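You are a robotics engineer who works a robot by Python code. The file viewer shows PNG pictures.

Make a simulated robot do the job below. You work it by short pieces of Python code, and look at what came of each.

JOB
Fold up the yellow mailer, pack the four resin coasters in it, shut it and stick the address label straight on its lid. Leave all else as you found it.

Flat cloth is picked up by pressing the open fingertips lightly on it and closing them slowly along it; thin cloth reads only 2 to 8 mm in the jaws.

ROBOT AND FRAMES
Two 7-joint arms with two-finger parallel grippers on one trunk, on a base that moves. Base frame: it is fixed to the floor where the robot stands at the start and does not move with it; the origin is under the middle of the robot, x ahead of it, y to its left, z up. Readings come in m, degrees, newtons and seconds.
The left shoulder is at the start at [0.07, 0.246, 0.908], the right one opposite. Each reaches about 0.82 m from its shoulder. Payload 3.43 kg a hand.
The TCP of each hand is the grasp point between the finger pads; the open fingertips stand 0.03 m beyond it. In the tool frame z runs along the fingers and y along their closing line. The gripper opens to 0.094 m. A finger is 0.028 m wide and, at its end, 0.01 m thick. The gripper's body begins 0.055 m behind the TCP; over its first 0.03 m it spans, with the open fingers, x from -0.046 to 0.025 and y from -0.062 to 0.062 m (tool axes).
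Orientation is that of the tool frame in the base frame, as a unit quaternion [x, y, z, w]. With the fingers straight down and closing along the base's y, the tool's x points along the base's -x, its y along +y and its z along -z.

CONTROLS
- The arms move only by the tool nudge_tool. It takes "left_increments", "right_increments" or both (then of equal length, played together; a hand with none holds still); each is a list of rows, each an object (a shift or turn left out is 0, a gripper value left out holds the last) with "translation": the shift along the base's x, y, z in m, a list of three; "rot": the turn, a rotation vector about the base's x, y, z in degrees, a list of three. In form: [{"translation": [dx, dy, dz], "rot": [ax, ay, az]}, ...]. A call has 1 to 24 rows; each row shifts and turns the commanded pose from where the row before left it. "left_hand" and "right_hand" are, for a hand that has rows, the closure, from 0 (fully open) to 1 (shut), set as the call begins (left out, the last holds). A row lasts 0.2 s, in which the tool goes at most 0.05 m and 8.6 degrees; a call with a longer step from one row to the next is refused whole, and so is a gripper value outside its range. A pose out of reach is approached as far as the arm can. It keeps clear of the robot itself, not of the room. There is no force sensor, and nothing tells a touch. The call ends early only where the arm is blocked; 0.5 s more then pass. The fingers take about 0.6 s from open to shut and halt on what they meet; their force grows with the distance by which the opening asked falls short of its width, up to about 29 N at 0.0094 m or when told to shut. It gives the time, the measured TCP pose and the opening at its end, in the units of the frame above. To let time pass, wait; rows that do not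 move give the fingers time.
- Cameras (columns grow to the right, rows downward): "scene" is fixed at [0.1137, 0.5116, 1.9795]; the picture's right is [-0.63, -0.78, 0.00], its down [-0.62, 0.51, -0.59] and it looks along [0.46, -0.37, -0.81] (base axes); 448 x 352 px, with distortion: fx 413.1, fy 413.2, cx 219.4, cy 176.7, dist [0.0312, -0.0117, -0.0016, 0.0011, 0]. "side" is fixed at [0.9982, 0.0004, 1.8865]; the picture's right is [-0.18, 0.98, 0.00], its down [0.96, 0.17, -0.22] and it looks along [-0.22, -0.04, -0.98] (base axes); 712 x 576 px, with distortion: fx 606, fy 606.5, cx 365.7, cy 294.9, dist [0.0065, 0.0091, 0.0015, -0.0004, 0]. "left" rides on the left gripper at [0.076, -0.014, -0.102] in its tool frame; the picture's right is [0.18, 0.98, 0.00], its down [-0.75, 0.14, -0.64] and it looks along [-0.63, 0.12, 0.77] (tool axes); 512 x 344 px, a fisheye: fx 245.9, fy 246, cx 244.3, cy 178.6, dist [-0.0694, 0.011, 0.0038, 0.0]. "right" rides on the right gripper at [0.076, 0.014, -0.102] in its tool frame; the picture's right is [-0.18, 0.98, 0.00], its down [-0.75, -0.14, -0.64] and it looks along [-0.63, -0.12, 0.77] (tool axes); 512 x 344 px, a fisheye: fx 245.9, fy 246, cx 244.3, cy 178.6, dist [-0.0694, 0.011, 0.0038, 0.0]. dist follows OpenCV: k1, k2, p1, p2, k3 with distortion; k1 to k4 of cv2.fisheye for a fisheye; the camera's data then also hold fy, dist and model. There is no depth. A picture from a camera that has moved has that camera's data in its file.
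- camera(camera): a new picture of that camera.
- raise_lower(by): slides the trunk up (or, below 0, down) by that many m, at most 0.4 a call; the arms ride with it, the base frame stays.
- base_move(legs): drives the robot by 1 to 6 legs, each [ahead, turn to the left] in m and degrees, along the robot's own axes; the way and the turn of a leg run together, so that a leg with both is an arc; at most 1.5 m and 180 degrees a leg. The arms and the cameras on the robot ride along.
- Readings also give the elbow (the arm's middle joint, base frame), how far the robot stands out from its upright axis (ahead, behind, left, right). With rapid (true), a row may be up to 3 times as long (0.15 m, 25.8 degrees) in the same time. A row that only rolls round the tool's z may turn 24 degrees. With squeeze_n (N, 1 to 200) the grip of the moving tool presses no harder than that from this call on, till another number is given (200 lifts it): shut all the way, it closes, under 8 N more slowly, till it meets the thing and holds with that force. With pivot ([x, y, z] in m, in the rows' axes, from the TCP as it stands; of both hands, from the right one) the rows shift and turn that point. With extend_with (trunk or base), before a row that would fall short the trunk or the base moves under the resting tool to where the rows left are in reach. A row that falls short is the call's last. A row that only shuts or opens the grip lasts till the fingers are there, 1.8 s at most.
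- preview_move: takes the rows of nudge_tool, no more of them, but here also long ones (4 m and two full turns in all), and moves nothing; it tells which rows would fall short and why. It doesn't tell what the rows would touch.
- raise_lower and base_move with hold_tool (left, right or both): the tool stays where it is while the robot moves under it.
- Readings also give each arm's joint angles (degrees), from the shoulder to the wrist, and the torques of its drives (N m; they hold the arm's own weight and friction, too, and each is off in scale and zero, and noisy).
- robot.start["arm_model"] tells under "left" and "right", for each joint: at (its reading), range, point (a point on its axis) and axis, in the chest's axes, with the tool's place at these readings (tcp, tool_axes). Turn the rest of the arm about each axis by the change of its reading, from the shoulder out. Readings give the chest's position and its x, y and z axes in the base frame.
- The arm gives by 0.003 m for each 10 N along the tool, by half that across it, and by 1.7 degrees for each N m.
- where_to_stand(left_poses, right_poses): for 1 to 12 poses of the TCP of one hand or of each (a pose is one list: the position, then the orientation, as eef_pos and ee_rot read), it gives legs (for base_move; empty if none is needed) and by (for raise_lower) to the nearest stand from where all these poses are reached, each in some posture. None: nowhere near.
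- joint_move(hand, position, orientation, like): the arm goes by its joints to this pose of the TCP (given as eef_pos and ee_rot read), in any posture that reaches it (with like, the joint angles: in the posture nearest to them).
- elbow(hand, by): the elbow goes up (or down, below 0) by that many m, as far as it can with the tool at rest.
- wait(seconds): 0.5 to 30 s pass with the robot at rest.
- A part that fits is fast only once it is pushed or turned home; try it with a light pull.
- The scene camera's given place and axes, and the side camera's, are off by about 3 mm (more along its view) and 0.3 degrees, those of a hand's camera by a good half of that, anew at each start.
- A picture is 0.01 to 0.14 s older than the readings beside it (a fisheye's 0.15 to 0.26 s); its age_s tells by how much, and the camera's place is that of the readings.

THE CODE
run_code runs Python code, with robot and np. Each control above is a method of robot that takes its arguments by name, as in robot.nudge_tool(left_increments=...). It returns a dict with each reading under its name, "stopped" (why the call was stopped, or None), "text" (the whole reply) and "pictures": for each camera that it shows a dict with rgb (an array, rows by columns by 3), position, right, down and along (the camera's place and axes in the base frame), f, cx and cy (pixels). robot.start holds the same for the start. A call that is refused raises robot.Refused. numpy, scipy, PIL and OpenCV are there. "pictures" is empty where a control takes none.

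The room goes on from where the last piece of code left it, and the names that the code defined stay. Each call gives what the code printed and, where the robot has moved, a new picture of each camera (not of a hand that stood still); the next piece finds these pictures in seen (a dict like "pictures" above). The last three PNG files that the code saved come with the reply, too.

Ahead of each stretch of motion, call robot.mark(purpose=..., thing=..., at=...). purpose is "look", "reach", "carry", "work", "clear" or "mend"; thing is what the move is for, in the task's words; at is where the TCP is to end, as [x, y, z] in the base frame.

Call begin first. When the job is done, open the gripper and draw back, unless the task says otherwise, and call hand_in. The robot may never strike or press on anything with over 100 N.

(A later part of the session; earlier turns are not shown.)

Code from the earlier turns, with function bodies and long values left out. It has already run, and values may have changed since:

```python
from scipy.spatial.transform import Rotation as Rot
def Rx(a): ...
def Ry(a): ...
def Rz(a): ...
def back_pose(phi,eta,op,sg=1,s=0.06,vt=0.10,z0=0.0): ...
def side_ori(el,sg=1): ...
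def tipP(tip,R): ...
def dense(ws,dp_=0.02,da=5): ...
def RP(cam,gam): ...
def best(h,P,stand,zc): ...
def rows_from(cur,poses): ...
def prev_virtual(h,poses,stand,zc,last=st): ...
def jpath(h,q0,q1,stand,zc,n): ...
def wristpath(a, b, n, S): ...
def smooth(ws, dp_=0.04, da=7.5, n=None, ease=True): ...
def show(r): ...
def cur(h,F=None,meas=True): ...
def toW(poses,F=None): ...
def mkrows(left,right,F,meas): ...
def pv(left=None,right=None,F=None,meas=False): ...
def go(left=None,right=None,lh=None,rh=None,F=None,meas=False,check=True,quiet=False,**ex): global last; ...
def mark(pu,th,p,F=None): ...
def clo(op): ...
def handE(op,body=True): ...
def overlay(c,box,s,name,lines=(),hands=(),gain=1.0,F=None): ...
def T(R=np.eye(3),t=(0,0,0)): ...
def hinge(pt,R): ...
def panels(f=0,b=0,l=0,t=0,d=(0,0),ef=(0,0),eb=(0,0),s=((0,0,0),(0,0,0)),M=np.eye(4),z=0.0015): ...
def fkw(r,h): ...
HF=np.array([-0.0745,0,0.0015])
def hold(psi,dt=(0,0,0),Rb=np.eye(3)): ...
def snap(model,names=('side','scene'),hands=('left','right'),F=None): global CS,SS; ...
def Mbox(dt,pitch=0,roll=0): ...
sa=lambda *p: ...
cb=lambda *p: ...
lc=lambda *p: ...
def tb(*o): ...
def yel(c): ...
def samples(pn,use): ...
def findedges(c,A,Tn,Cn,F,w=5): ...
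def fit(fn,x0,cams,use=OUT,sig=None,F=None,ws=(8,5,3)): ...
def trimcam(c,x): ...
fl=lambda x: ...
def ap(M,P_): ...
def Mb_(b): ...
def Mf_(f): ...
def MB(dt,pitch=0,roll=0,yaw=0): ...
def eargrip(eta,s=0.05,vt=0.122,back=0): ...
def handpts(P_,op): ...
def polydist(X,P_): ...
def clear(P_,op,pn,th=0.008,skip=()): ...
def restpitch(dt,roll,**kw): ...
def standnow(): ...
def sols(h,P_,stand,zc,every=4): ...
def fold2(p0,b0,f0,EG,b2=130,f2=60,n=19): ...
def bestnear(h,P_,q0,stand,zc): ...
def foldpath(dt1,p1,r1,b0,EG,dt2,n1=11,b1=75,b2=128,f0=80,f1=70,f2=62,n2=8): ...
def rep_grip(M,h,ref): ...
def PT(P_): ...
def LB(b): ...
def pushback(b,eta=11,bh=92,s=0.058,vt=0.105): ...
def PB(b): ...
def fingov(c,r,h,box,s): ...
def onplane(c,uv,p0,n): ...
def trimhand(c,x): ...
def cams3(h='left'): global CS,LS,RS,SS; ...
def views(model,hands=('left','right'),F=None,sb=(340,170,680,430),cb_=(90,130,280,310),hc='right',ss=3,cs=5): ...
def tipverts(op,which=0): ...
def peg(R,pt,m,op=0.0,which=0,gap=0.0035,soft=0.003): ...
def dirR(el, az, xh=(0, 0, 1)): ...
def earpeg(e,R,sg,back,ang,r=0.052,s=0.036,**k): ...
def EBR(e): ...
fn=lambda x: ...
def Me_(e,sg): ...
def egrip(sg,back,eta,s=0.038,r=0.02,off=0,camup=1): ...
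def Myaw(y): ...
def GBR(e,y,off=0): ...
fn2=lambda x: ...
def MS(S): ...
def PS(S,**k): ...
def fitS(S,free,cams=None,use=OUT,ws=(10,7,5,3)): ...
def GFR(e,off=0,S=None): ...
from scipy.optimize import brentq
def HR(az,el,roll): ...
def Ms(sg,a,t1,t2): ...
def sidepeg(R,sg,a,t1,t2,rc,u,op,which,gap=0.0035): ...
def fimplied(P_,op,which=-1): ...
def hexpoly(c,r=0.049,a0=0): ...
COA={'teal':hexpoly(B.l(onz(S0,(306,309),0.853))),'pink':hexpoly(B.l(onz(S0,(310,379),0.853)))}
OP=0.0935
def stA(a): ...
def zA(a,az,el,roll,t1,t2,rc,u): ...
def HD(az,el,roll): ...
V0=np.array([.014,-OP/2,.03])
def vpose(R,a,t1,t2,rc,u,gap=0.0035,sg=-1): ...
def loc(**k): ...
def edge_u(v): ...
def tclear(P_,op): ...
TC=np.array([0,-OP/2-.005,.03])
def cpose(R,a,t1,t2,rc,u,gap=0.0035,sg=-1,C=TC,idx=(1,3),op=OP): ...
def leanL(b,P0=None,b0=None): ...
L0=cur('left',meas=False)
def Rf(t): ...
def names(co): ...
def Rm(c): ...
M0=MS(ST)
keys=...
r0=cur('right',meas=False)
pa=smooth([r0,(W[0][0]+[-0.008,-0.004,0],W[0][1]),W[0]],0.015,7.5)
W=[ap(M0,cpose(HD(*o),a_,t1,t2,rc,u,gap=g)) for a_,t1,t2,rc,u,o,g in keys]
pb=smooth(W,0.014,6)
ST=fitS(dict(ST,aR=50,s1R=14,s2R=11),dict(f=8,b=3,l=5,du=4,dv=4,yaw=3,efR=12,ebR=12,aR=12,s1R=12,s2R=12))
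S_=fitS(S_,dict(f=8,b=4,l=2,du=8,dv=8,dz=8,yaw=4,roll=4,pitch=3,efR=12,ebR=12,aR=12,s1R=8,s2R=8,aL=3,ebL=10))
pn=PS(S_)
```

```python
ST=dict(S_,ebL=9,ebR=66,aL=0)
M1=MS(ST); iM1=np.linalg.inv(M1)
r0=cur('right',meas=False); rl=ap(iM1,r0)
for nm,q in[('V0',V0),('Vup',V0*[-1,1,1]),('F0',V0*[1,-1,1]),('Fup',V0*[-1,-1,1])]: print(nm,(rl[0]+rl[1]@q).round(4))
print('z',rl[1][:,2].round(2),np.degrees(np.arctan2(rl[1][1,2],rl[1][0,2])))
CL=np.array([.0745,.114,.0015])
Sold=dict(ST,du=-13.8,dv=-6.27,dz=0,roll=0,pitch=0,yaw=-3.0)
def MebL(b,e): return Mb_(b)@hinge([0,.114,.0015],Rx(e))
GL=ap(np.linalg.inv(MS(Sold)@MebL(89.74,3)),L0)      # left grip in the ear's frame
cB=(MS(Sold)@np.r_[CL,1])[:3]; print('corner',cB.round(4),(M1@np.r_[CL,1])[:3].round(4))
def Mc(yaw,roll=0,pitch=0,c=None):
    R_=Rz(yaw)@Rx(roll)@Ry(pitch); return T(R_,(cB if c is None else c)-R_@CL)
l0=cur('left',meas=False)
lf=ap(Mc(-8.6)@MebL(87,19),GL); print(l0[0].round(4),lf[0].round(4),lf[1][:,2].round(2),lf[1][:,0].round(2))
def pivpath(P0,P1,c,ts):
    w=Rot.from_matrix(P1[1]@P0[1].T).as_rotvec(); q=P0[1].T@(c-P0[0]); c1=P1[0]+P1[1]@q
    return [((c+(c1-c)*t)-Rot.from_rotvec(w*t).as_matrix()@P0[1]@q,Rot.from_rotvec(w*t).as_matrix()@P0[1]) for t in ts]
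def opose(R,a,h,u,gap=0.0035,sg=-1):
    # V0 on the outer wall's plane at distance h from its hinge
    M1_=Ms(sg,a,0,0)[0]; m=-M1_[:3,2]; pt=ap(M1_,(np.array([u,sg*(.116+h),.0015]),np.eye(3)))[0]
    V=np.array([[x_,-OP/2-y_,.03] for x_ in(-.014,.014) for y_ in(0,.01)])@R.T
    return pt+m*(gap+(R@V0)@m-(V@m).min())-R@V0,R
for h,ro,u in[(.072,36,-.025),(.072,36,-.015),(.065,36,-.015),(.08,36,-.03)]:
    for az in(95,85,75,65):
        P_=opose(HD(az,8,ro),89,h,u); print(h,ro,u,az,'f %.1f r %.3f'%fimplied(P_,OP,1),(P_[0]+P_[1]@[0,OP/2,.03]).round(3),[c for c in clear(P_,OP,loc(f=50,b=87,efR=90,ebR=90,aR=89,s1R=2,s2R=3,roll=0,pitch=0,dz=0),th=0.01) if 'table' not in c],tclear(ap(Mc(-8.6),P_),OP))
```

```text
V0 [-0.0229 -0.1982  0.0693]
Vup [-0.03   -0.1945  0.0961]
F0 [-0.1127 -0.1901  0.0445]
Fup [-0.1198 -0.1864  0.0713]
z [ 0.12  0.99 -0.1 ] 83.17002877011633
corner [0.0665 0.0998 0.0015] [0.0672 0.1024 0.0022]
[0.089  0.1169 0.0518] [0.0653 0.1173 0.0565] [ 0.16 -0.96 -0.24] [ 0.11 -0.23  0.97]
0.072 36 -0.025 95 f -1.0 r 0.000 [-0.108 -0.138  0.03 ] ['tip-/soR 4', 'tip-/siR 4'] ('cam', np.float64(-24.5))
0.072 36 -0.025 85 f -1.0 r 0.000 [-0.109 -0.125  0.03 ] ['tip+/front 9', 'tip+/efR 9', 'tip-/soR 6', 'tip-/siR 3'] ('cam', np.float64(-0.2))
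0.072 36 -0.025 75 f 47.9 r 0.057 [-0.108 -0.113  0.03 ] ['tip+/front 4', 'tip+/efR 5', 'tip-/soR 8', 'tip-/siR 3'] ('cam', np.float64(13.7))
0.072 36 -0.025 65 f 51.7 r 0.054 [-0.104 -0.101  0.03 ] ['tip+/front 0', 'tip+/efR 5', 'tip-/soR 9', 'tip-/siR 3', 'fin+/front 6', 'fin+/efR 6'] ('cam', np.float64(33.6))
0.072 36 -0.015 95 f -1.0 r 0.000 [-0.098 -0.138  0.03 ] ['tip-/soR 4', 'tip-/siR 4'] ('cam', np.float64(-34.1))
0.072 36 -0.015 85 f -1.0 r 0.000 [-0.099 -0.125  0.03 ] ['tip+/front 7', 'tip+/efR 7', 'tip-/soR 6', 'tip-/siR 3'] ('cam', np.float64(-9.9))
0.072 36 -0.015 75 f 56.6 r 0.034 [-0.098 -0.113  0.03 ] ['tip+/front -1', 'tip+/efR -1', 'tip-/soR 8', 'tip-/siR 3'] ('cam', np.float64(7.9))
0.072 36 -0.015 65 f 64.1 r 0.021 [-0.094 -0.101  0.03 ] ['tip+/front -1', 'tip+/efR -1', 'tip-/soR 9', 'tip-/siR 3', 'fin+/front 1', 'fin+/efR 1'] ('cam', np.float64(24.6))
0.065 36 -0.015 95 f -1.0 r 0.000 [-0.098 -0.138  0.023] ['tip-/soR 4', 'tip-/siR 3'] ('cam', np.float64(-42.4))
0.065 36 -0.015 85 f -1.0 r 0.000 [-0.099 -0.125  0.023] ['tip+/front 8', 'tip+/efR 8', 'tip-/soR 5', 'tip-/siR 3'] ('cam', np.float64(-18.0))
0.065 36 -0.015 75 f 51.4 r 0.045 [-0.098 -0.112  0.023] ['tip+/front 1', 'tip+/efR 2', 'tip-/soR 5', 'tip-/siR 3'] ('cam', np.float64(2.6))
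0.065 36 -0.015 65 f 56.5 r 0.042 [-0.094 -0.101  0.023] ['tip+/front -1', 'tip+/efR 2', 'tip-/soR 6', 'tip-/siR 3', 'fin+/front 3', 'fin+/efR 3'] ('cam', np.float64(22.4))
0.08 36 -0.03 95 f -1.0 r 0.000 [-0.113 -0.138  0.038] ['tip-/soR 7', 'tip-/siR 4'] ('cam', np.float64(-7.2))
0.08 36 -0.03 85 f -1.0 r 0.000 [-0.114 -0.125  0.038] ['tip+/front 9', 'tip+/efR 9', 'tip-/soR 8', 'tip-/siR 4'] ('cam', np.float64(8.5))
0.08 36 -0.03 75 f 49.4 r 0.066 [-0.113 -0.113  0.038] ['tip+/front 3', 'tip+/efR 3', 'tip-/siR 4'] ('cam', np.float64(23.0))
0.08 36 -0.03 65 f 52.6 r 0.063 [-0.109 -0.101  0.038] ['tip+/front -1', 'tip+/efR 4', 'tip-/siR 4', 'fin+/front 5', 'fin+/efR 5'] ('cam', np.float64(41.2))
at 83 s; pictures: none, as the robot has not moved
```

```python
print(type(COA), {k:v.round(3).tolist() for k,v in list(COA.items())[:1]} if isinstance(COA,dict) else COA)
VU=V0*[-1,1,1]
def upose(R,a,h,u,t1=0,t2=0,gap=0.0035,sg=-1):
    # upper pad-side vertex of the rear finger at h along the (nearly straight) side wall
    M3_=Ms(sg,a,t1,t2)[2]; m=-M3_[:3,2]; pt=ap(M3_,(np.array([u,sg*(.116+h),.0015]),np.eye(3)))[0]
    V=np.array([[x_,-OP/2-y_,.03] for x_ in(-.014,.014) for y_ in(0,.01)])@R.T
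    return pt+m*(gap+(R@VU)@m-(V@m).min())-R@VU,R
def fimp(P_,op,idx=(0,2),vmax=0.118):
    V=np.vstack([handpts(P_,op)[i] for i in idx]); V=V[np.abs(V[:,1])<vmax]
    d=V-HF; rr=np.hypot(d[:,0],d[:,2]); k=rr<0.079
    if not k.any(): return -1,0
    an=np.degrees(np.arctan2(d[k,2],-d[k,0])+np.arcsin(np.minimum(1,0.0035/rr[k]))); return an.max(),rr[k][an.argmax()]
for el in(20,30):
  for ro in(30,38,46):
    for h in(.098,.088):
      o=[]
      for az in range(90,20,-5):
        P_=upose(HD(az,el,ro),89,h,-.028,2,3); f_,r_=fimp(P_,OP)
        if f_>0: o.append('%d:%.0f/%.0f(c%.0f)'%(az,f_,r_*1000,tclear(ap(Mc(-8.6),P_),OP)[1]))
      print(el,ro,h,' '.join(o[:2]+o[2::2]))
```

```text
<class 'dict'> {'teal': [[0.079, -0.367, 0.053], [0.055, -0.324, 0.053], [0.006, -0.324, 0.053], [-0.019, -0.367, 0.053], [0.006, -0.409, 0.053], [0.055, -0.409, 0.053], [0.079, -0.367, 0.053]]}
20 30 0.098 75:60/65(c42) 70:60/65(c49) 65:61/64(c51) 55:65/62(c47) 45:71/59(c42) 35:80/56(c36) 25:91/54(c30)
20 30 0.088 75:55/57(c34) 70:55/56(c41) 65:56/56(c46) 55:61/53(c41) 45:68/49(c36) 35:78/46(c29) 25:92/44(c22)
20 38 0.098 70:60/48(c42) 65:62/33(c41) 60:63/28(c40) 50:67/50(c37) 40:74/47(c32) 30:86/24(c26)
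20 38 0.088 70:54/45(c37) 65:55/45(c36) 60:56/44(c35) 50:61/41(c31) 40:70/38(c26) 30:84/35(c20)
20 46 0.098 65:64/37(c31) 60:69/27(c31) 55:73/23(c30) 45:81/18(c27) 35:90/17(c23) 25:104/17(c17)
20 46 0.088 65:55/29(c27) 60:58/19(c26) 55:61/14(c25) 45:70/9(c22) 35:90/8(c18) 25:127/7(c12)
30 30 0.098 70:60/69(c61) 65:60/68(c60) 60:62/68(c59) 50:65/65(c55) 40:71/62(c50) 30:80/59(c44)
30 30 0.088 70:55/61(c55) 65:56/60(c54) 60:57/59(c53) 50:61/57(c49) 40:68/53(c43) 30:77/50(c37)
30 38 0.098 65:60/58(c51) 60:60/58(c51) 55:61/57(c50) 45:65/55(c47) 35:72/52(c42) 25:82/50(c36)
30 38 0.088 65:54/50(c46) 60:54/50(c46) 55:56/49(c44) 45:60/46(c41) 35:68/43(c36) 25:79/40(c30)
30 46 0.098 60:61/48(c42) 55:62/40(c42) 50:63/36(c42) 40:67/45(c39) 30:74/43(c36)
30 46 0.088 60:53/40(c38) 55:54/40(c37) 50:55/39(c37) 40:60/37(c34) 30:69/34(c30)
at 83 s; pictures: none, as the robot has not moved
```

```python
MC=Mc(-8.6,c=cB+[0.0004,0.0012,0])
W=[r0,ap(Mc(-8.6,-0.6,c=cB+[0.0005,0.002,0.0003]),upose(HD(81,16,24),68,.116,-.030,1,3)),ap(MC,upose(HD(79,24,32),80,.099,-.032,1,3)),ap(MC,upose(HD(78,28,36),88,.085,-.034,2,3))]
pr=smooth(W,0.011,5); n=len(pr); print(n)
ts=np.interp(np.arange(1,n+1)/n,[0,0.12,0.5,0.85,1],[0,0.15,0.75,0.98,1])
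pl=pivpath(l0,lf,cB,ts)
for P_,t_ in zip(pr,ts):
    q=ap(np.linalg.inv(MC),P_); X=q[0]+q[1]@VU
    print(P_[0].round(3),'a %.0f b %.0f'%(np.degrees(np.arctan2(X[2]-.0015,-X[1]-.116))+2,65+22*t_),tclear(P_,OP),clear(P_,OP,COA,th=0.03)[-1:],[c for c in clear(q,OP,loc(f=50,efR=70,roll=0,pitch=0,dz=0),th=0.012,skip=('siR','soR')) if 'table' not in c])
print(clear(ap(np.linalg.inv(MC),pl[-1]),0.007,loc(b=87,l=-2,ebL=19,roll=0,pitch=0,dz=0),th=0.012))
print(pv(left=pl,right=pr))
```

```text
8
[-0.128 -0.2    0.087] a 60 b 68 ('cam', np.float64(32.7)) ['cam/table -0'] []
[-0.126 -0.191  0.089] a 64 b 73 ('cam', np.float64(36.2)) ['cam/table 8'] []
[-0.125 -0.182  0.09 ] a 69 b 77 ('cam', np.float64(42.1)) ['cam/table 16'] []
[-0.123 -0.173  0.088] a 73 b 82 ('cam', np.float64(47.8)) ['cam/table 22'] []
[-0.121 -0.166  0.083] a 77 b 83 ('cam', np.float64(49.5)) ['cam/table 24'] []
[-0.12  -0.159  0.077] a 81 b 85 ('cam', np.float64(49.8)) ['cam/table 25'] []
[-0.12  -0.152  0.07 ] a 85 b 87 ('cam', np.float64(49.2)) ['cam/table 26'] []
[-0.119 -0.148  0.066] a 87 b 87 ('cam', np.float64(48.3)) ['cam/table 25'] []
['tip+/back -1', 'tip+/lid 10', 'tip+/ebL 3', 'tip-/back 1', 'tip-/lid 11', 'tip-/ebL 0', 'fin+/back 7', 'fin+/ebL 3', 'fin-/back 6', 'fin-/ebL 0', 'body/ebL 3', 'motor/ebL 11']
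every row is in reach
at 83 s; pictures: scene, side
```

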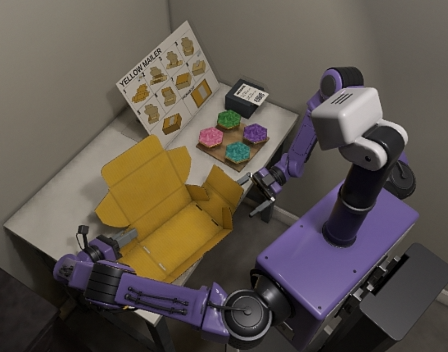

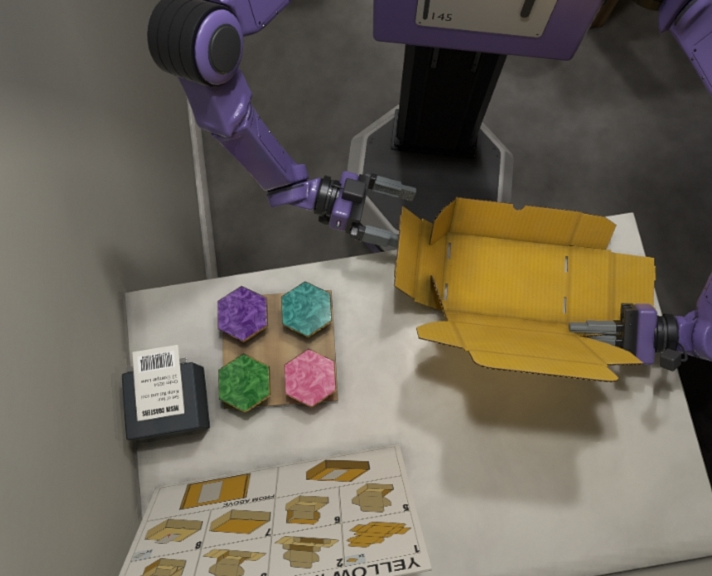

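```python
pr=smooth(W,0.011,5,n=10); n=len(pr)
ts=np.interp(np.arange(1,n+1)/n,[0,0.12,0.5,0.85,1],[0,0.15,0.75,0.98,1])
pl=pivpath(l0,lf,cB,ts)
mark('work','right side wall of the mailer',pr[-1][0])
go(left=pl,right=pr)
cams3()
def fromM(M_,S):
    R_=M_[:3,:3]; y,r_,p=Rot.from_matrix(R_).as_euler('ZXY',degrees=True); t=(M_@np.r_[HF,1])[:3]-HF
    return dict(S,yaw=y,roll=r_,pitch=p,du=t[0]*1000,dv=t[1]*1000,dz=t[2]*1000)
S_=fromM(MC,dict(ST,b=87,l=-2,aR=87,s1R=2,s2R=3,efR=88,ebR=88,ebL=19))
S_=fitS(S_,dict(f=8,b=3,du=8,dv=8,dz=3,yaw=5,roll=2,pitch=2,aR=8,s1R=8,s2R=8),ws=(14,10,7,5,3))
views(PS(S_).values(),hc='left')
```

```text
t 85.0 stopped None
left box [0.0666 0.1185 0.056 ] z [ 0.14 -0.96 -0.24] x [ 0.11 -0.23  0.97] open 0.0072 [105.5, 40.5, 11.1, 82.5, 79.6, -77.8, 54.6]
right box [-0.1191 -0.1489  0.0682] z [ 0.31  0.83 -0.47] x [ 0.42 -0.56 -0.71] open 0.0935 [121.3, 11.4, 12.3, 123.6, -92.9, 53.9, -55.6]
base [0.2269, 0.0561, 3.6] chest z 1.1535
 err left [ 1.2  1.2 -0.5] [-0.1  0.  -0.9]
 err right [ 0.2 -0.5  1.7] [ 0.1 -0.1  0.1]
{'f': 50.1, 'b': 85.2, 'du': -19.0, 'dv': 3.9, 'dz': -3.5, 'yaw': -6.3, 'roll': 0.1, 'pitch': -0.7, 'aR': 89.4, 's1R': 5.7, 's2R': 0.1} [83, 140, 56, 37] 0.5
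at 85 s; pictures: scene, right, left, side, a.png, b.png, c.png
```

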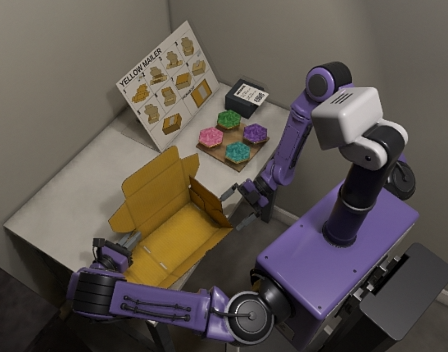

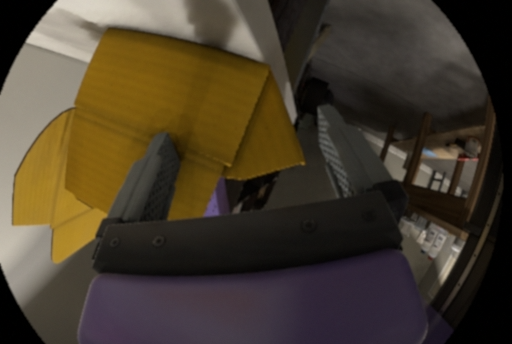

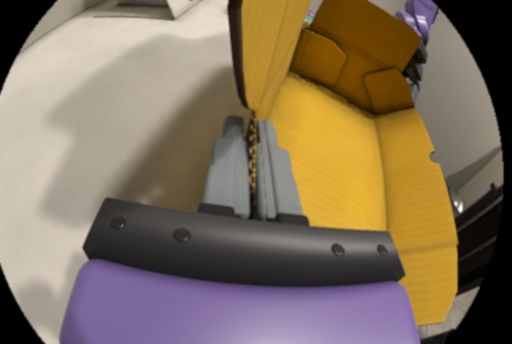

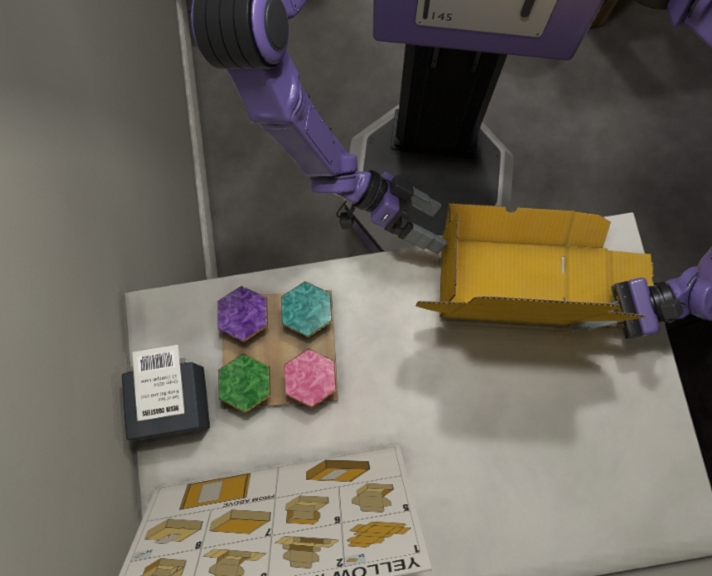

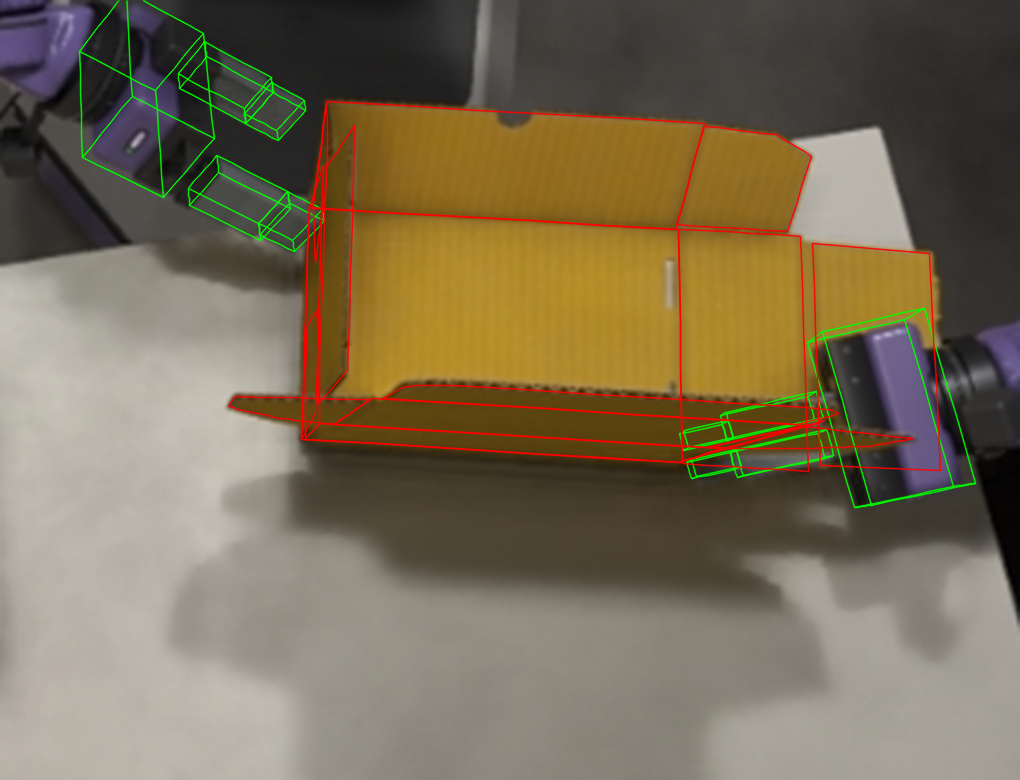

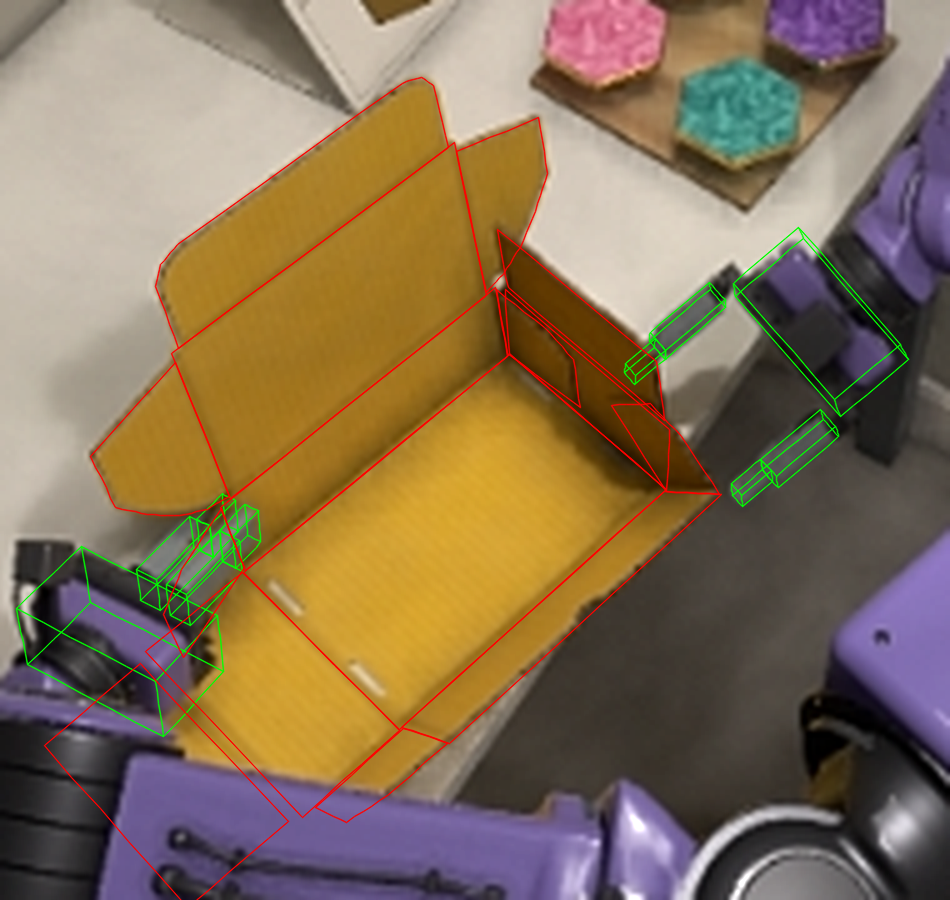

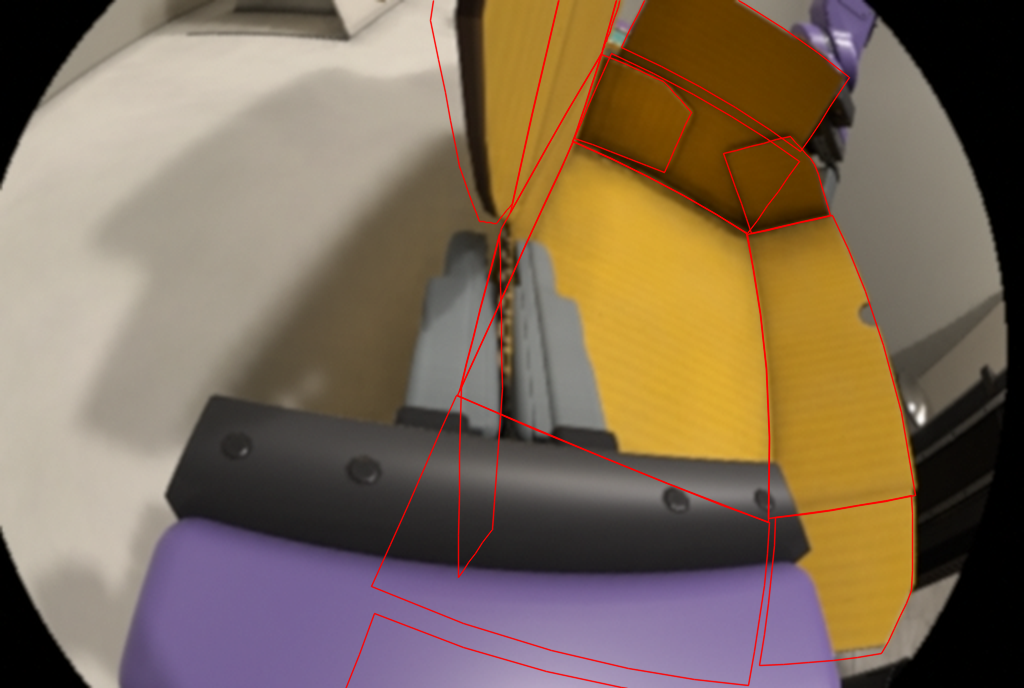

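```python
ST=fitS(dict(S_,dz=0,roll=0,pitch=0,ebL=16),dict(f=8,b=3,l=1,du=5,dv=5,yaw=3,aR=5,s1R=6,s2R=6,efR=3,ebR=3))
M1=MS(ST); iM1=np.linalg.inv(M1)
r0=cur('right',meas=False); rl=ap(iM1,r0)
for nm,q in[('V0',V0),('Vup',VU),('F0',V0*[1,-1,1]),('Fup',V0*[-1,-1,1])]: print(nm,(rl[0]+rl[1]@q).round(4))
print('z',rl[1][:,2].round(2),np.degrees(np.arctan2(rl[1][1,2],rl[1][0,2])))
overlay(RS,(0,0,512,344),2,'a.png',list(PS(ST).values()),hands=('right',),gain=1.5)
XU=rl[0]+rl[1]@VU
def piv(R,X,q=VU): return np.array(X)-R@q,R
for az,el,ro in[(70,28,36),(66,28,36),(62,28,36),(55,27,36),(45,25,34),(35,22,32),(28,20,30),(22,18,28),(18,17,28),(15,16,28)]:
    P_=piv(HD(az,el,ro),XU); f_,r_=fimp(P_,OP)
    print(az,el,ro,'f %.1f r %.3f'%(f_,r_),'V0',(P_[0]+P_[1]@V0).round(3),'F',(P_[0]+P_[1]@[0,OP/2,.03]).round(3),tclear(ap(M1,P_),OP),[c for c in clear(P_,OP,loc(f=max(f_,50)),th=0.008) if 'table' not in c])
```

```text
{'f': 48.9, 'b': 84.3, 'l': 0.7, 'du': -18.7, 'dv': 3.9, 'yaw': -6.3, 'aR': 89.8, 's1R': 5.0, 's2R': 0.0, 'efR': 91.2, 'ebR': 83.9} [80, 143, 32, 33] 0.4
V0 [-0.0307 -0.1326  0.0667]
Vup [-0.044  -0.1183  0.0867]
F0 [-0.1103 -0.139   0.0181]
Fup [-0.1237 -0.1246  0.0381]
z [ 0.22  0.86 -0.47] 75.71086090836732
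70 28 36 f 39.8 r 0.061 V0 [-0.032 -0.134  0.067] F [-0.118 -0.124  0.028] ('tip+', np.float64(51.1)) ['tip-/soR 6', 'tip-/siR 1']
66 28 36 f 40.7 r 0.065 V0 [-0.033 -0.135  0.067] F [-0.118 -0.119  0.028] ('tip+', np.float64(50.9)) ['tip-/soR 6', 'tip-/siR 1']
62 28 36 f 41.3 r 0.068 V0 [-0.034 -0.135  0.067] F [-0.118 -0.114  0.028] ('tip+', np.float64(50.3)) ['tip-/soR 6', 'tip-/siR 1']
55 27 36 f 41.8 r 0.058 V0 [-0.036 -0.136  0.066] F [-0.116 -0.104  0.028] ('tip+', np.float64(47.6)) ['tip-/soR 6', 'tip-/siR 1']
45 25 34 f 47.1 r 0.055 V0 [-0.04  -0.136  0.066] F [-0.112 -0.088  0.029] ('tip+', np.float64(42.5)) ['tip+/front 5', 'tip-/soR 6', 'tip-/siR 1']
35 22 32 f 56.5 r 0.049 V0 [-0.043 -0.136  0.065] F [-0.104 -0.073  0.03 ] ('tip+', np.float64(33.9)) ['tip+/front 2', 'tip-/efR 5', 'tip-/soR 6', 'tip-/siR 1']
28 20 30 f 66.7 r 0.047 V0 [-0.045 -0.135  0.064] F [-0.096 -0.062  0.031] ('tip+', np.float64(27.7)) ['tip+/front 2', 'tip-/efR 5', 'tip-/soR 6', 'tip-/siR 1']
22 18 28 f 77.8 r 0.045 V0 [-0.046 -0.133  0.063] F [-0.089 -0.054  0.033] ('tip+', np.float64(21.6)) ['tip+/front 2', 'tip-/efR 7', 'tip-/soR 5', 'tip-/siR 1']
18 17 28 f 85.1 r 0.044 V0 [-0.047 -0.133  0.063] F [-0.083 -0.051  0.033] ('tip+', np.float64(18.0)) ['tip+/front 2', 'tip-/soR 5', 'tip-/siR 1']
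15 16 28 f 91.3 r 0.043 V0 [-0.047 -0.133  0.063] F [-0.079 -0.049  0.033] ('tip+', np.float64(16.3)) ['tip+/front 2', 'tip-/soR 5', 'tip-/siR 1', 'fin-/siR 8']
at 85 s; pictures: a.png
```

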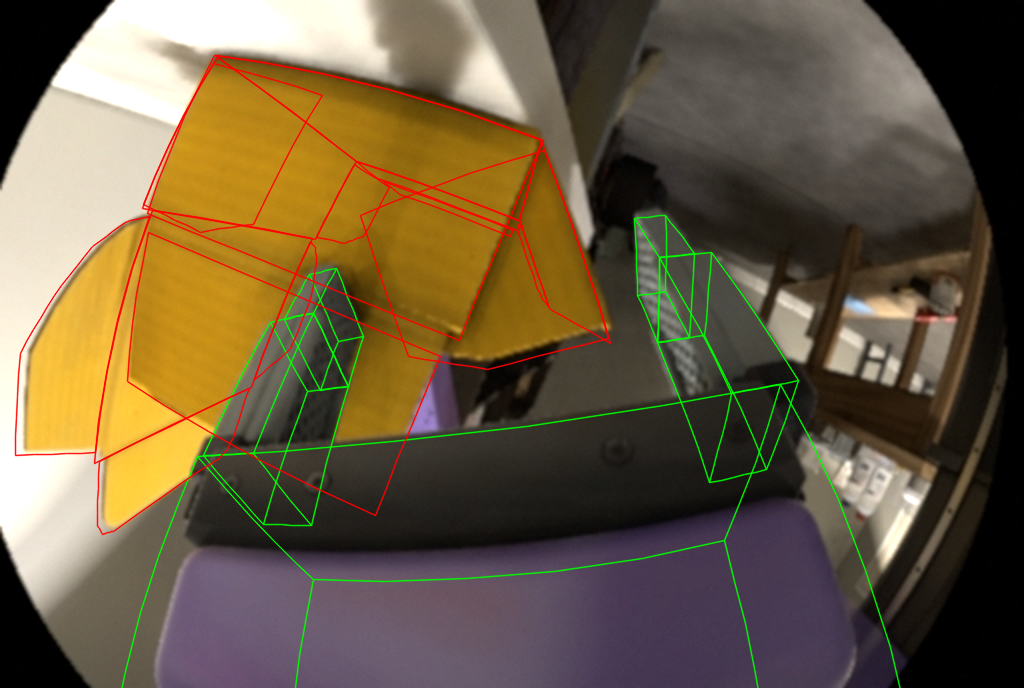

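```python
ST=dict(ST,ebR=90,efR=90,l=-1,b=85)
def XUh(h): return XU+np.array([0,np.sin(np.radians(5))*(h-XU[2]),h-XU[2]])
az_end=brentq(lambda az:fimp(piv(HD(az,16,36),XUh(.109)),OP)[0]-90,5,35); print(az_end)
Wl=[piv(HD(60,27,36),XUh(.090)),piv(HD(42,23,36),XUh(.101)),piv(HD(26,19,36),XUh(.107)),piv(HD(az_end,16,36),XUh(.109))]
pr=smooth([r0]+[ap(M1,w_) for w_ in Wl],0.012,5.5); n=len(pr)
for P_ in pr:
    q=ap(iM1,P_); f_,r_=fimp(q,OP)
    print(P_[0].round(3),'f %.1f r %.3f'%(f_,r_),'V0',(q[0]+q[1]@V0).round(3),'F',(q[0]+q[1]@[0,OP/2,.03]).round(3),tclear(P_,OP),[c for c in clear(q,OP,loc(f=max(f_,49)),th=0.008) if 'table' not in c])
l0=cur('left',meas=False)
Q_=M1@Mb_(3)@iM1; lf=ap(Q_,l0); pl=pivpath(l0,lf,cB,np.minimum(1,np.arange(1,n+1)/5))
print(pv(left=pl,right=pr))
```

```text
14.84172511082726
[-0.121 -0.146  0.067] f -1.0 r 0.000 V0 [-0.032 -0.133  0.067] F [-0.118 -0.127  0.028] ('tip+', np.float64(51.3)) ['tip-/soR 6', 'tip-/siR 1']
[-0.124 -0.141  0.068] f 41.3 r 0.065 V0 [-0.033 -0.134  0.068] F [-0.118 -0.12   0.029] ('tip+', np.float64(51.5)) ['tip-/soR 7', 'tip-/siR 1']
[-0.125 -0.137  0.069] f 42.7 r 0.069 V0 [-0.035 -0.135  0.069] F [-0.118 -0.113  0.03 ] ('tip+', np.float64(50.8)) ['tip-/soR 8', 'tip-/siR 1']
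[-0.126 -0.132  0.07 ] f 44.8 r 0.061 V0 [-0.035 -0.135  0.071] F [-0.116 -0.106  0.032] ('tip+', np.float64(49.2)) ['tip+/front 6', 'tip-/siR 1']
[-0.127 -0.127  0.072] f 48.5 r 0.061 V0 [-0.037 -0.135  0.074] F [-0.114 -0.098  0.035] ('tip+', np.float64(47.7)) ['tip+/front 3', 'tip-/siR 1', 'fin+/front 6']
[-0.128 -0.122  0.075] f 52.7 r 0.061 V0 [-0.038 -0.135  0.077] F [-0.112 -0.091  0.038] ('tip+', np.float64(46.4)) ['tip+/front 2', 'tip-/siR 1', 'fin+/front 8']
[-0.128 -0.117  0.077] f 56.9 r 0.061 V0 [-0.04  -0.135  0.08 ] F [-0.108 -0.084  0.04 ] ('tip+', np.float64(44.7)) ['tip+/front 2', 'tip-/siR 1']
[-0.127 -0.112  0.078] f 61.5 r 0.060 V0 [-0.041 -0.135  0.082] F [-0.104 -0.078  0.042] ('tip+', np.float64(42.4)) ['tip+/front 2', 'tip-/siR 1']
[-0.126 -0.107  0.079] f 67.0 r 0.058 V0 [-0.042 -0.135  0.084] F [-0.099 -0.072  0.043] ('tip+', np.float64(38.9)) ['tip+/front 2', 'tip-/siR 1']
[-0.125 -0.102  0.08 ] f 72.9 r 0.057 V0 [-0.043 -0.135  0.085] F [-0.094 -0.067  0.044] ('tip+', np.float64(35.2)) ['tip+/front 2', 'tip-/siR 1']
[-0.123 -0.098  0.08 ] f 79.1 r 0.056 V0 [-0.044 -0.134  0.086] F [-0.089 -0.062  0.045] ('tip+', np.float64(31.9)) ['tip+/front 2', 'tip-/siR 1']
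[-0.12  -0.094  0.08 ] f 86.3 r 0.055 V0 [-0.045 -0.134  0.087] F [-0.082 -0.058  0.045] ('tip+', np.float64(29.5)) ['tip+/front 2', 'tip-/siR 1']
[-0.119 -0.092  0.08 ] f 90.0 r 0.055 V0 [-0.046 -0.134  0.087] F [-0.079 -0.056  0.045] ('tip+', np.float64(29.0)) ['tip+/front 2', 'tip-/siR 1', 'fin-/siR 7']
every row is in reach
at 85 s; pictures: scene, side
```

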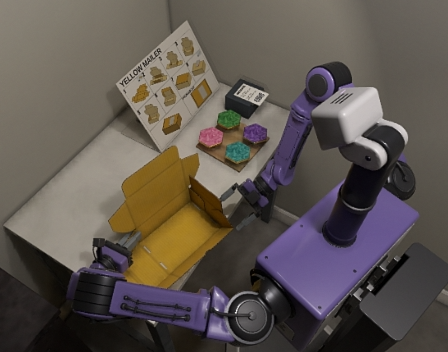

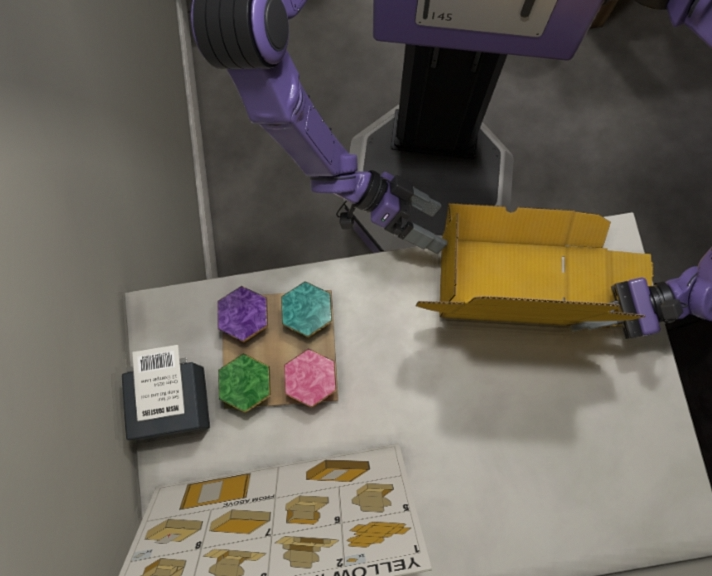

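```python
Q_=M1@hinge(CL,Rz(-7))@Mb_(3)@iM1; lf=ap(Q_,l0); pl=pivpath(l0,lf,cB,np.interp(np.arange(1,n+1),[0,3,9,n],[0,0.1,1,1]))
mark('work','front wall of the mailer',pr[-1][0])
go(left=pl[:10],right=pr[:10])
cams3()
S_=fitS(dict(ST,f=72,b=88,ebL=10),dict(f=8,b=3,du=5,dv=5,yaw=3,aR=5,s1R=6,s2R=6),ws=(14,10,7,5,3))
views(PS(S_).values(),hc='right')
q=ap(np.linalg.inv(MS(S_)),cur('right',meas=False)); print('VU',(q[0]+q[1]@VU).round(4),fimp(q,OP))
```

```text
t 87.5 stopped None
left box [0.0655 0.117  0.056 ] z [ 0.05 -0.97 -0.23] x [ 0.03 -0.23  0.97] open 0.0061 [103.3, 39.5, 12.6, 77.8, 76.9, -83.9, 56.8]
right box [-0.1246 -0.1037  0.081 ] z [ 0.88  0.34 -0.34] x [-0.05 -0.65 -0.76] open 0.0939 [107.2, 0.9, 33.9, 133.7, -37.4, 103.9, -105.3]
base [0.227, 0.0561, 3.6] chest z 1.1524
 err left [ 1.  -1.1 -0.2] [-0.  -0.   0.1]
 err right [-0.1 -1.5  0.9] [-0.2  0.6  0.1]
{'f': 70.1, 'b': 89.0, 'du': -17.2, 'dv': 1.4, 'yaw': -6.1, 'aR': 89.4, 's1R': 6.6, 's2R': 0.7} [96, 121, 38, 52] 0.45
VU [-0.046  -0.1142  0.1068] (np.float64(71.08264881582463), np.float64(0.05774362511442196))
at 87 s; pictures: scene, right, left, side, a.png, b.png, c.png
```

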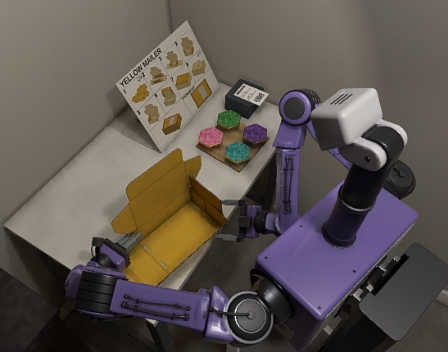

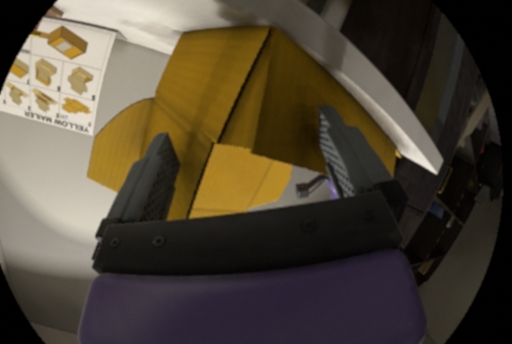

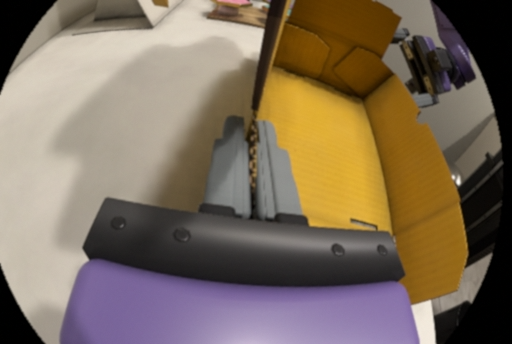

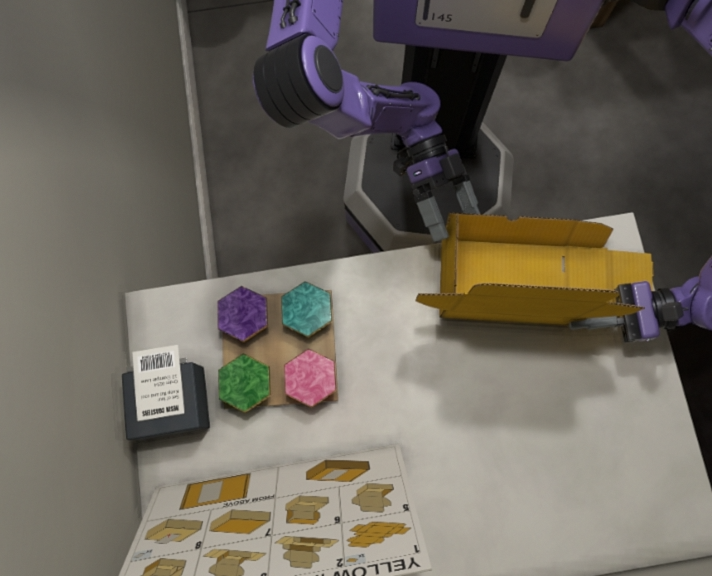

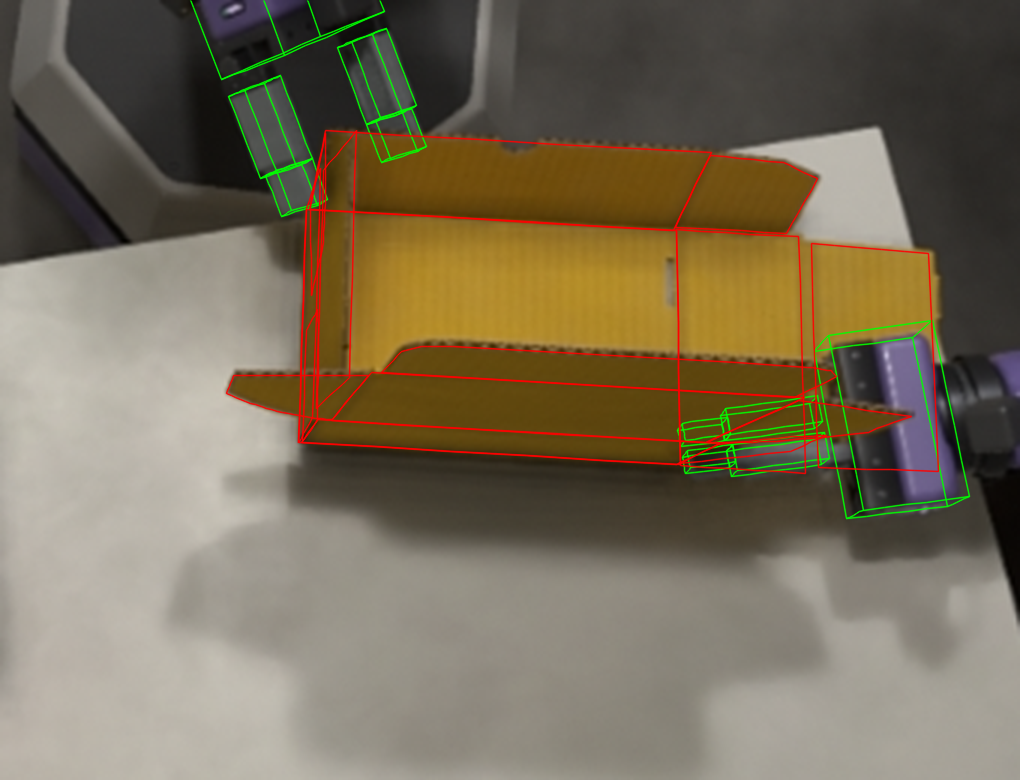

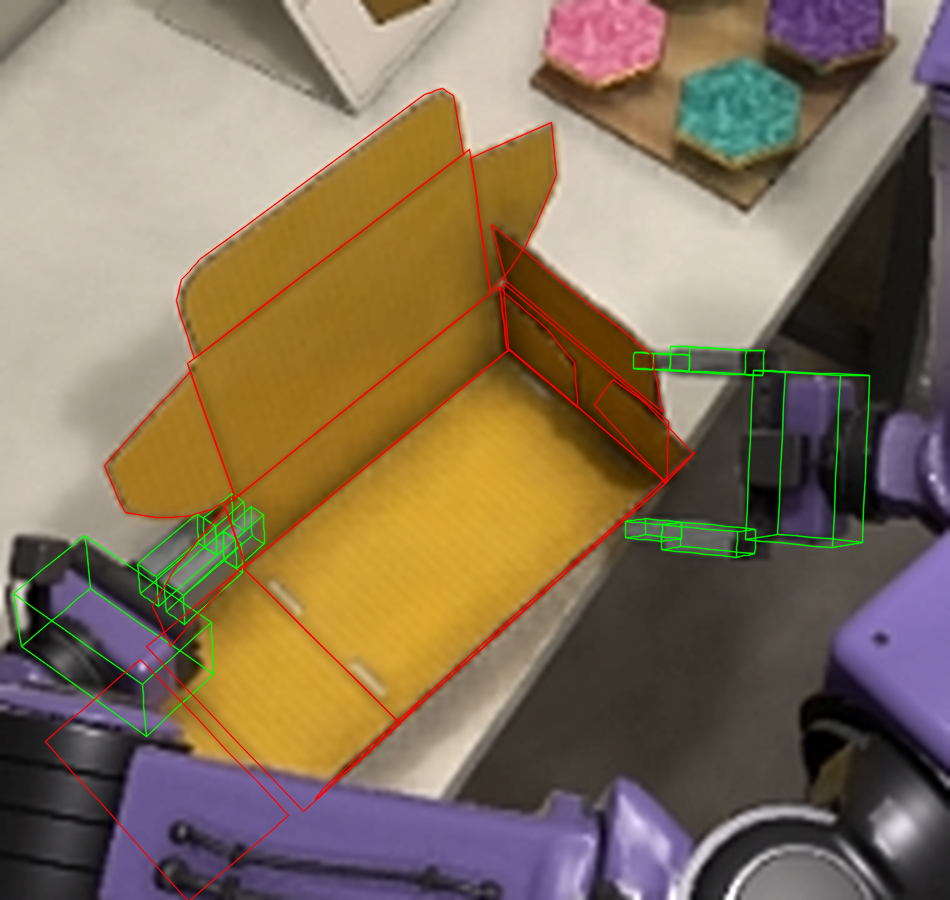

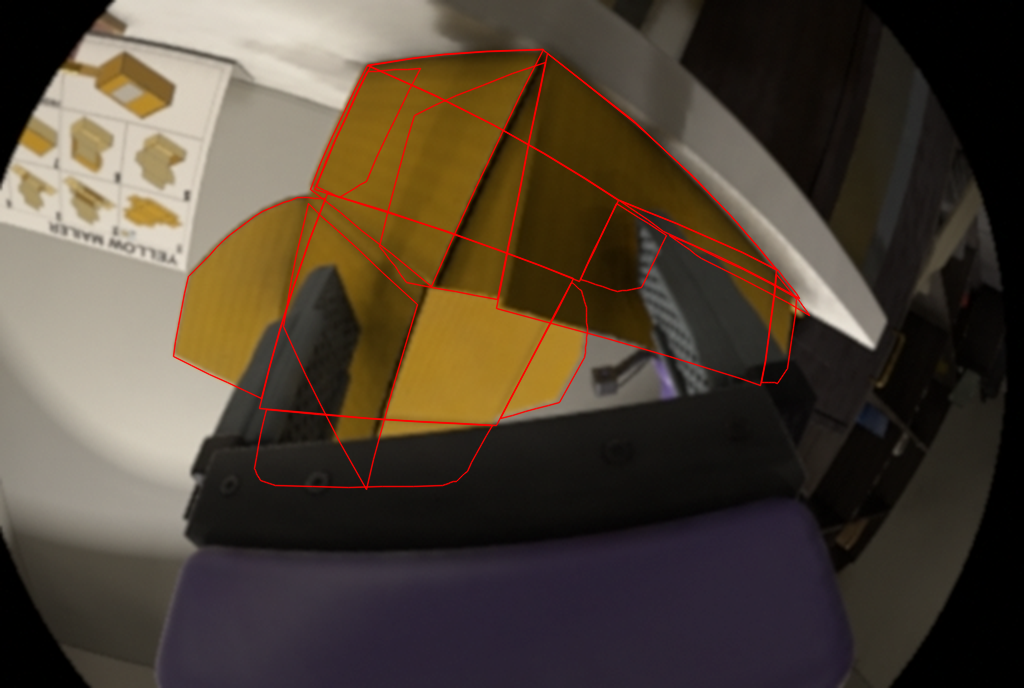

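```python
ST=dict(S_,s1R=5.5); M1=MS(ST); iM1=np.linalg.inv(M1)
def roofpose(el,ro,t1,t2,rc,f=89.5,a=91,u=-0.047):
    def mk(az):
        R=HD(az,el,ro); return cpose(R,a,t1,t2,rc,u,C=V0)
    az=brentq(lambda az:fimp(mk(az),OP)[0]-f,3,30,xtol=0.1); return mk(az),az
KR=[(16,36,5,1,.007,89,90),(16,36,22,6,.010,89.5,91),(16,34,45,13,.011,89.5,91),(16,30,65,17,.010,89.5,91),(16,26,82,18,.009,89.5,91)]
WR=[]
for k_ in KR:
    q,az=roofpose(*k_); WR.append(q)
    print(k_,round(az,1),q[0].round(4),'V0',(q[0]+q[1]@V0).round(4),'F',(q[0]+q[1]@[0,OP/2,.03]).round(3),tclear(ap(M1,q),OP),[c for c in clear(q,OP,loc(f=89.5,aR=91,s1R=k_[2],s2R=k_[3]),th=0.007) if 'table' not in c])
r0=cur('right',meas=False)
pr=smooth([r0]+[ap(M1,q) for q in WR[:3]],0.007,4); n=len(pr); print(n)
l0=cur('left',meas=False); lf=ap(M1@hinge(CL,Rz(5))@iM1,l0); pl=pivpath(l0,lf,cB,np.interp(np.arange(1,n+1),[0,3,n-1,n],[0,0,1,1]))
print(pv(left=pl,right=pr+[ap(M1,q) for q in WR[3:]]))
```

```text
(16, 36, 5, 1, 0.007, 89, 90) 14.8 [-0.0909 -0.0971  0.0866] V0 [-0.047  -0.1332  0.0939] F [-0.08  -0.055  0.052] ('tip+', np.float64(35.5)) ['tip+/front 3', 'tip-/siR 4']
(16, 36, 22, 6, 0.01, 89.5, 91) 14.4 [-0.0907 -0.0778  0.0899] V0 [-0.047  -0.1141  0.0972] F [-0.08  -0.036  0.055] ('tip+', np.float64(38.7)) ['tip+/front 2', 'tip-/siR 2']
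(16, 34, 45, 13, 0.011, 89.5, 91) 14.8 [-0.0907 -0.065   0.0857] V0 [-0.047  -0.1017  0.0914] F [-0.08  -0.022  0.052] ('tip+', np.float64(35.8)) ['tip+/front 2', 'tip-/siR 2']
(16, 30, 65, 17, 0.01, 89.5, 91) 15.6 [-0.0905 -0.0612  0.0827] V0 [-0.047  -0.0983  0.0853] F [-0.08  -0.016  0.052] ('tip+', np.float64(35.5)) ['tip+/front 2', 'tip-/siR 2']
(16, 26, 82, 18, 0.009, 89.5, 91) 16.5 [-0.0904 -0.0604  0.0808] V0 [-0.047  -0.0977  0.0802] F [-0.08  -0.013  0.053] ('tip+', np.float64(36.6)) ['tip+/front 2', 'tip-/siR 2']
9
every row is in reach
at 87 s; pictures: scene, side
```

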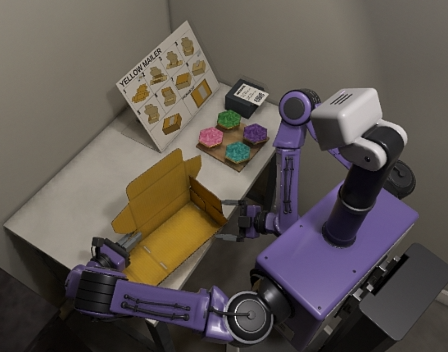

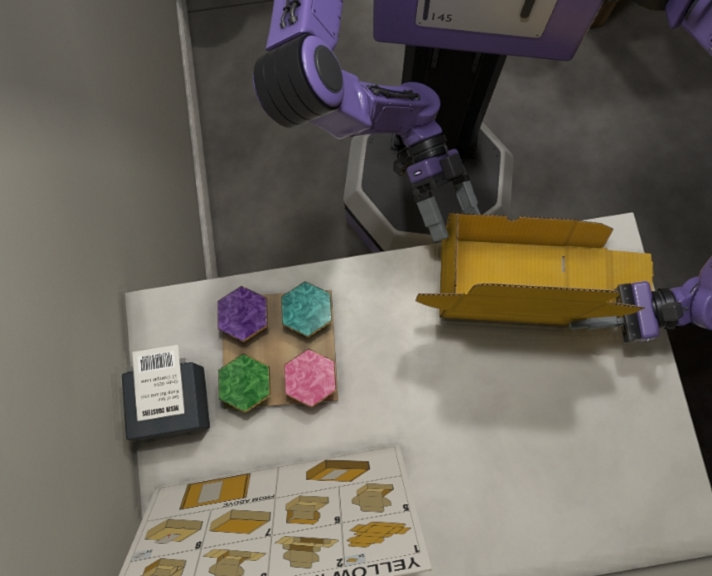

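```python
mark('work','right side wall of the mailer',pr[-1][0])
go(left=pl,right=pr)
cams3()
S_=fitS(dict(ST,f=89,aR=91,s1R=45,s2R=13,ebL=14),dict(f=5,b=3,du=5,dv=5,yaw=3,aR=4,s1R=15,s2R=15),ws=(14,10,7,5,3))
views(PS(S_).values(),hc='right')
q=ap(np.linalg.inv(MS(S_)),cur('right',meas=False)); print('V0',(q[0]+q[1]@V0).round(4),fimp(q,OP))
```

```text
t 89.6 stopped None
left box [0.0642 0.1207 0.0557] z [ 0.13 -0.97 -0.22] x [ 0.05 -0.22  0.97] open 0.0072 [105.2, 40.6, 10.8, 82.0, 80.3, -80.0, 51.8]
right box [-0.1144 -0.0641  0.0854] z [ 0.95  0.14 -0.28] x [-0.15 -0.59 -0.79] open 0.094 [101.8, -9.3, 43.0, 124.4, -29.5, 121.0, -112.7]
base [0.227, 0.0561, 3.6] chest z 1.1519
 err left [ 1.3  3.  -0.5] [-0.3 -0.4 -0.2]
 err right [ 0.3 -2.6 -0.3] [-0.3  0.1 -0.4]
{'f': 88.7, 'b': 89.6, 'du': -16.0, 'dv': 7.1, 'yaw': -6.8, 'aR': 90.5, 's1R': -78.6, 's2R': 14.8} [104, 110, 35, 62] 0.5
V0 [-0.0464 -0.1072  0.0914] (np.float64(89.17680208346744), np.float64(0.06211379376979672))
at 90 s; pictures: scene, right, left, side, a.png, b.png, c.png
```

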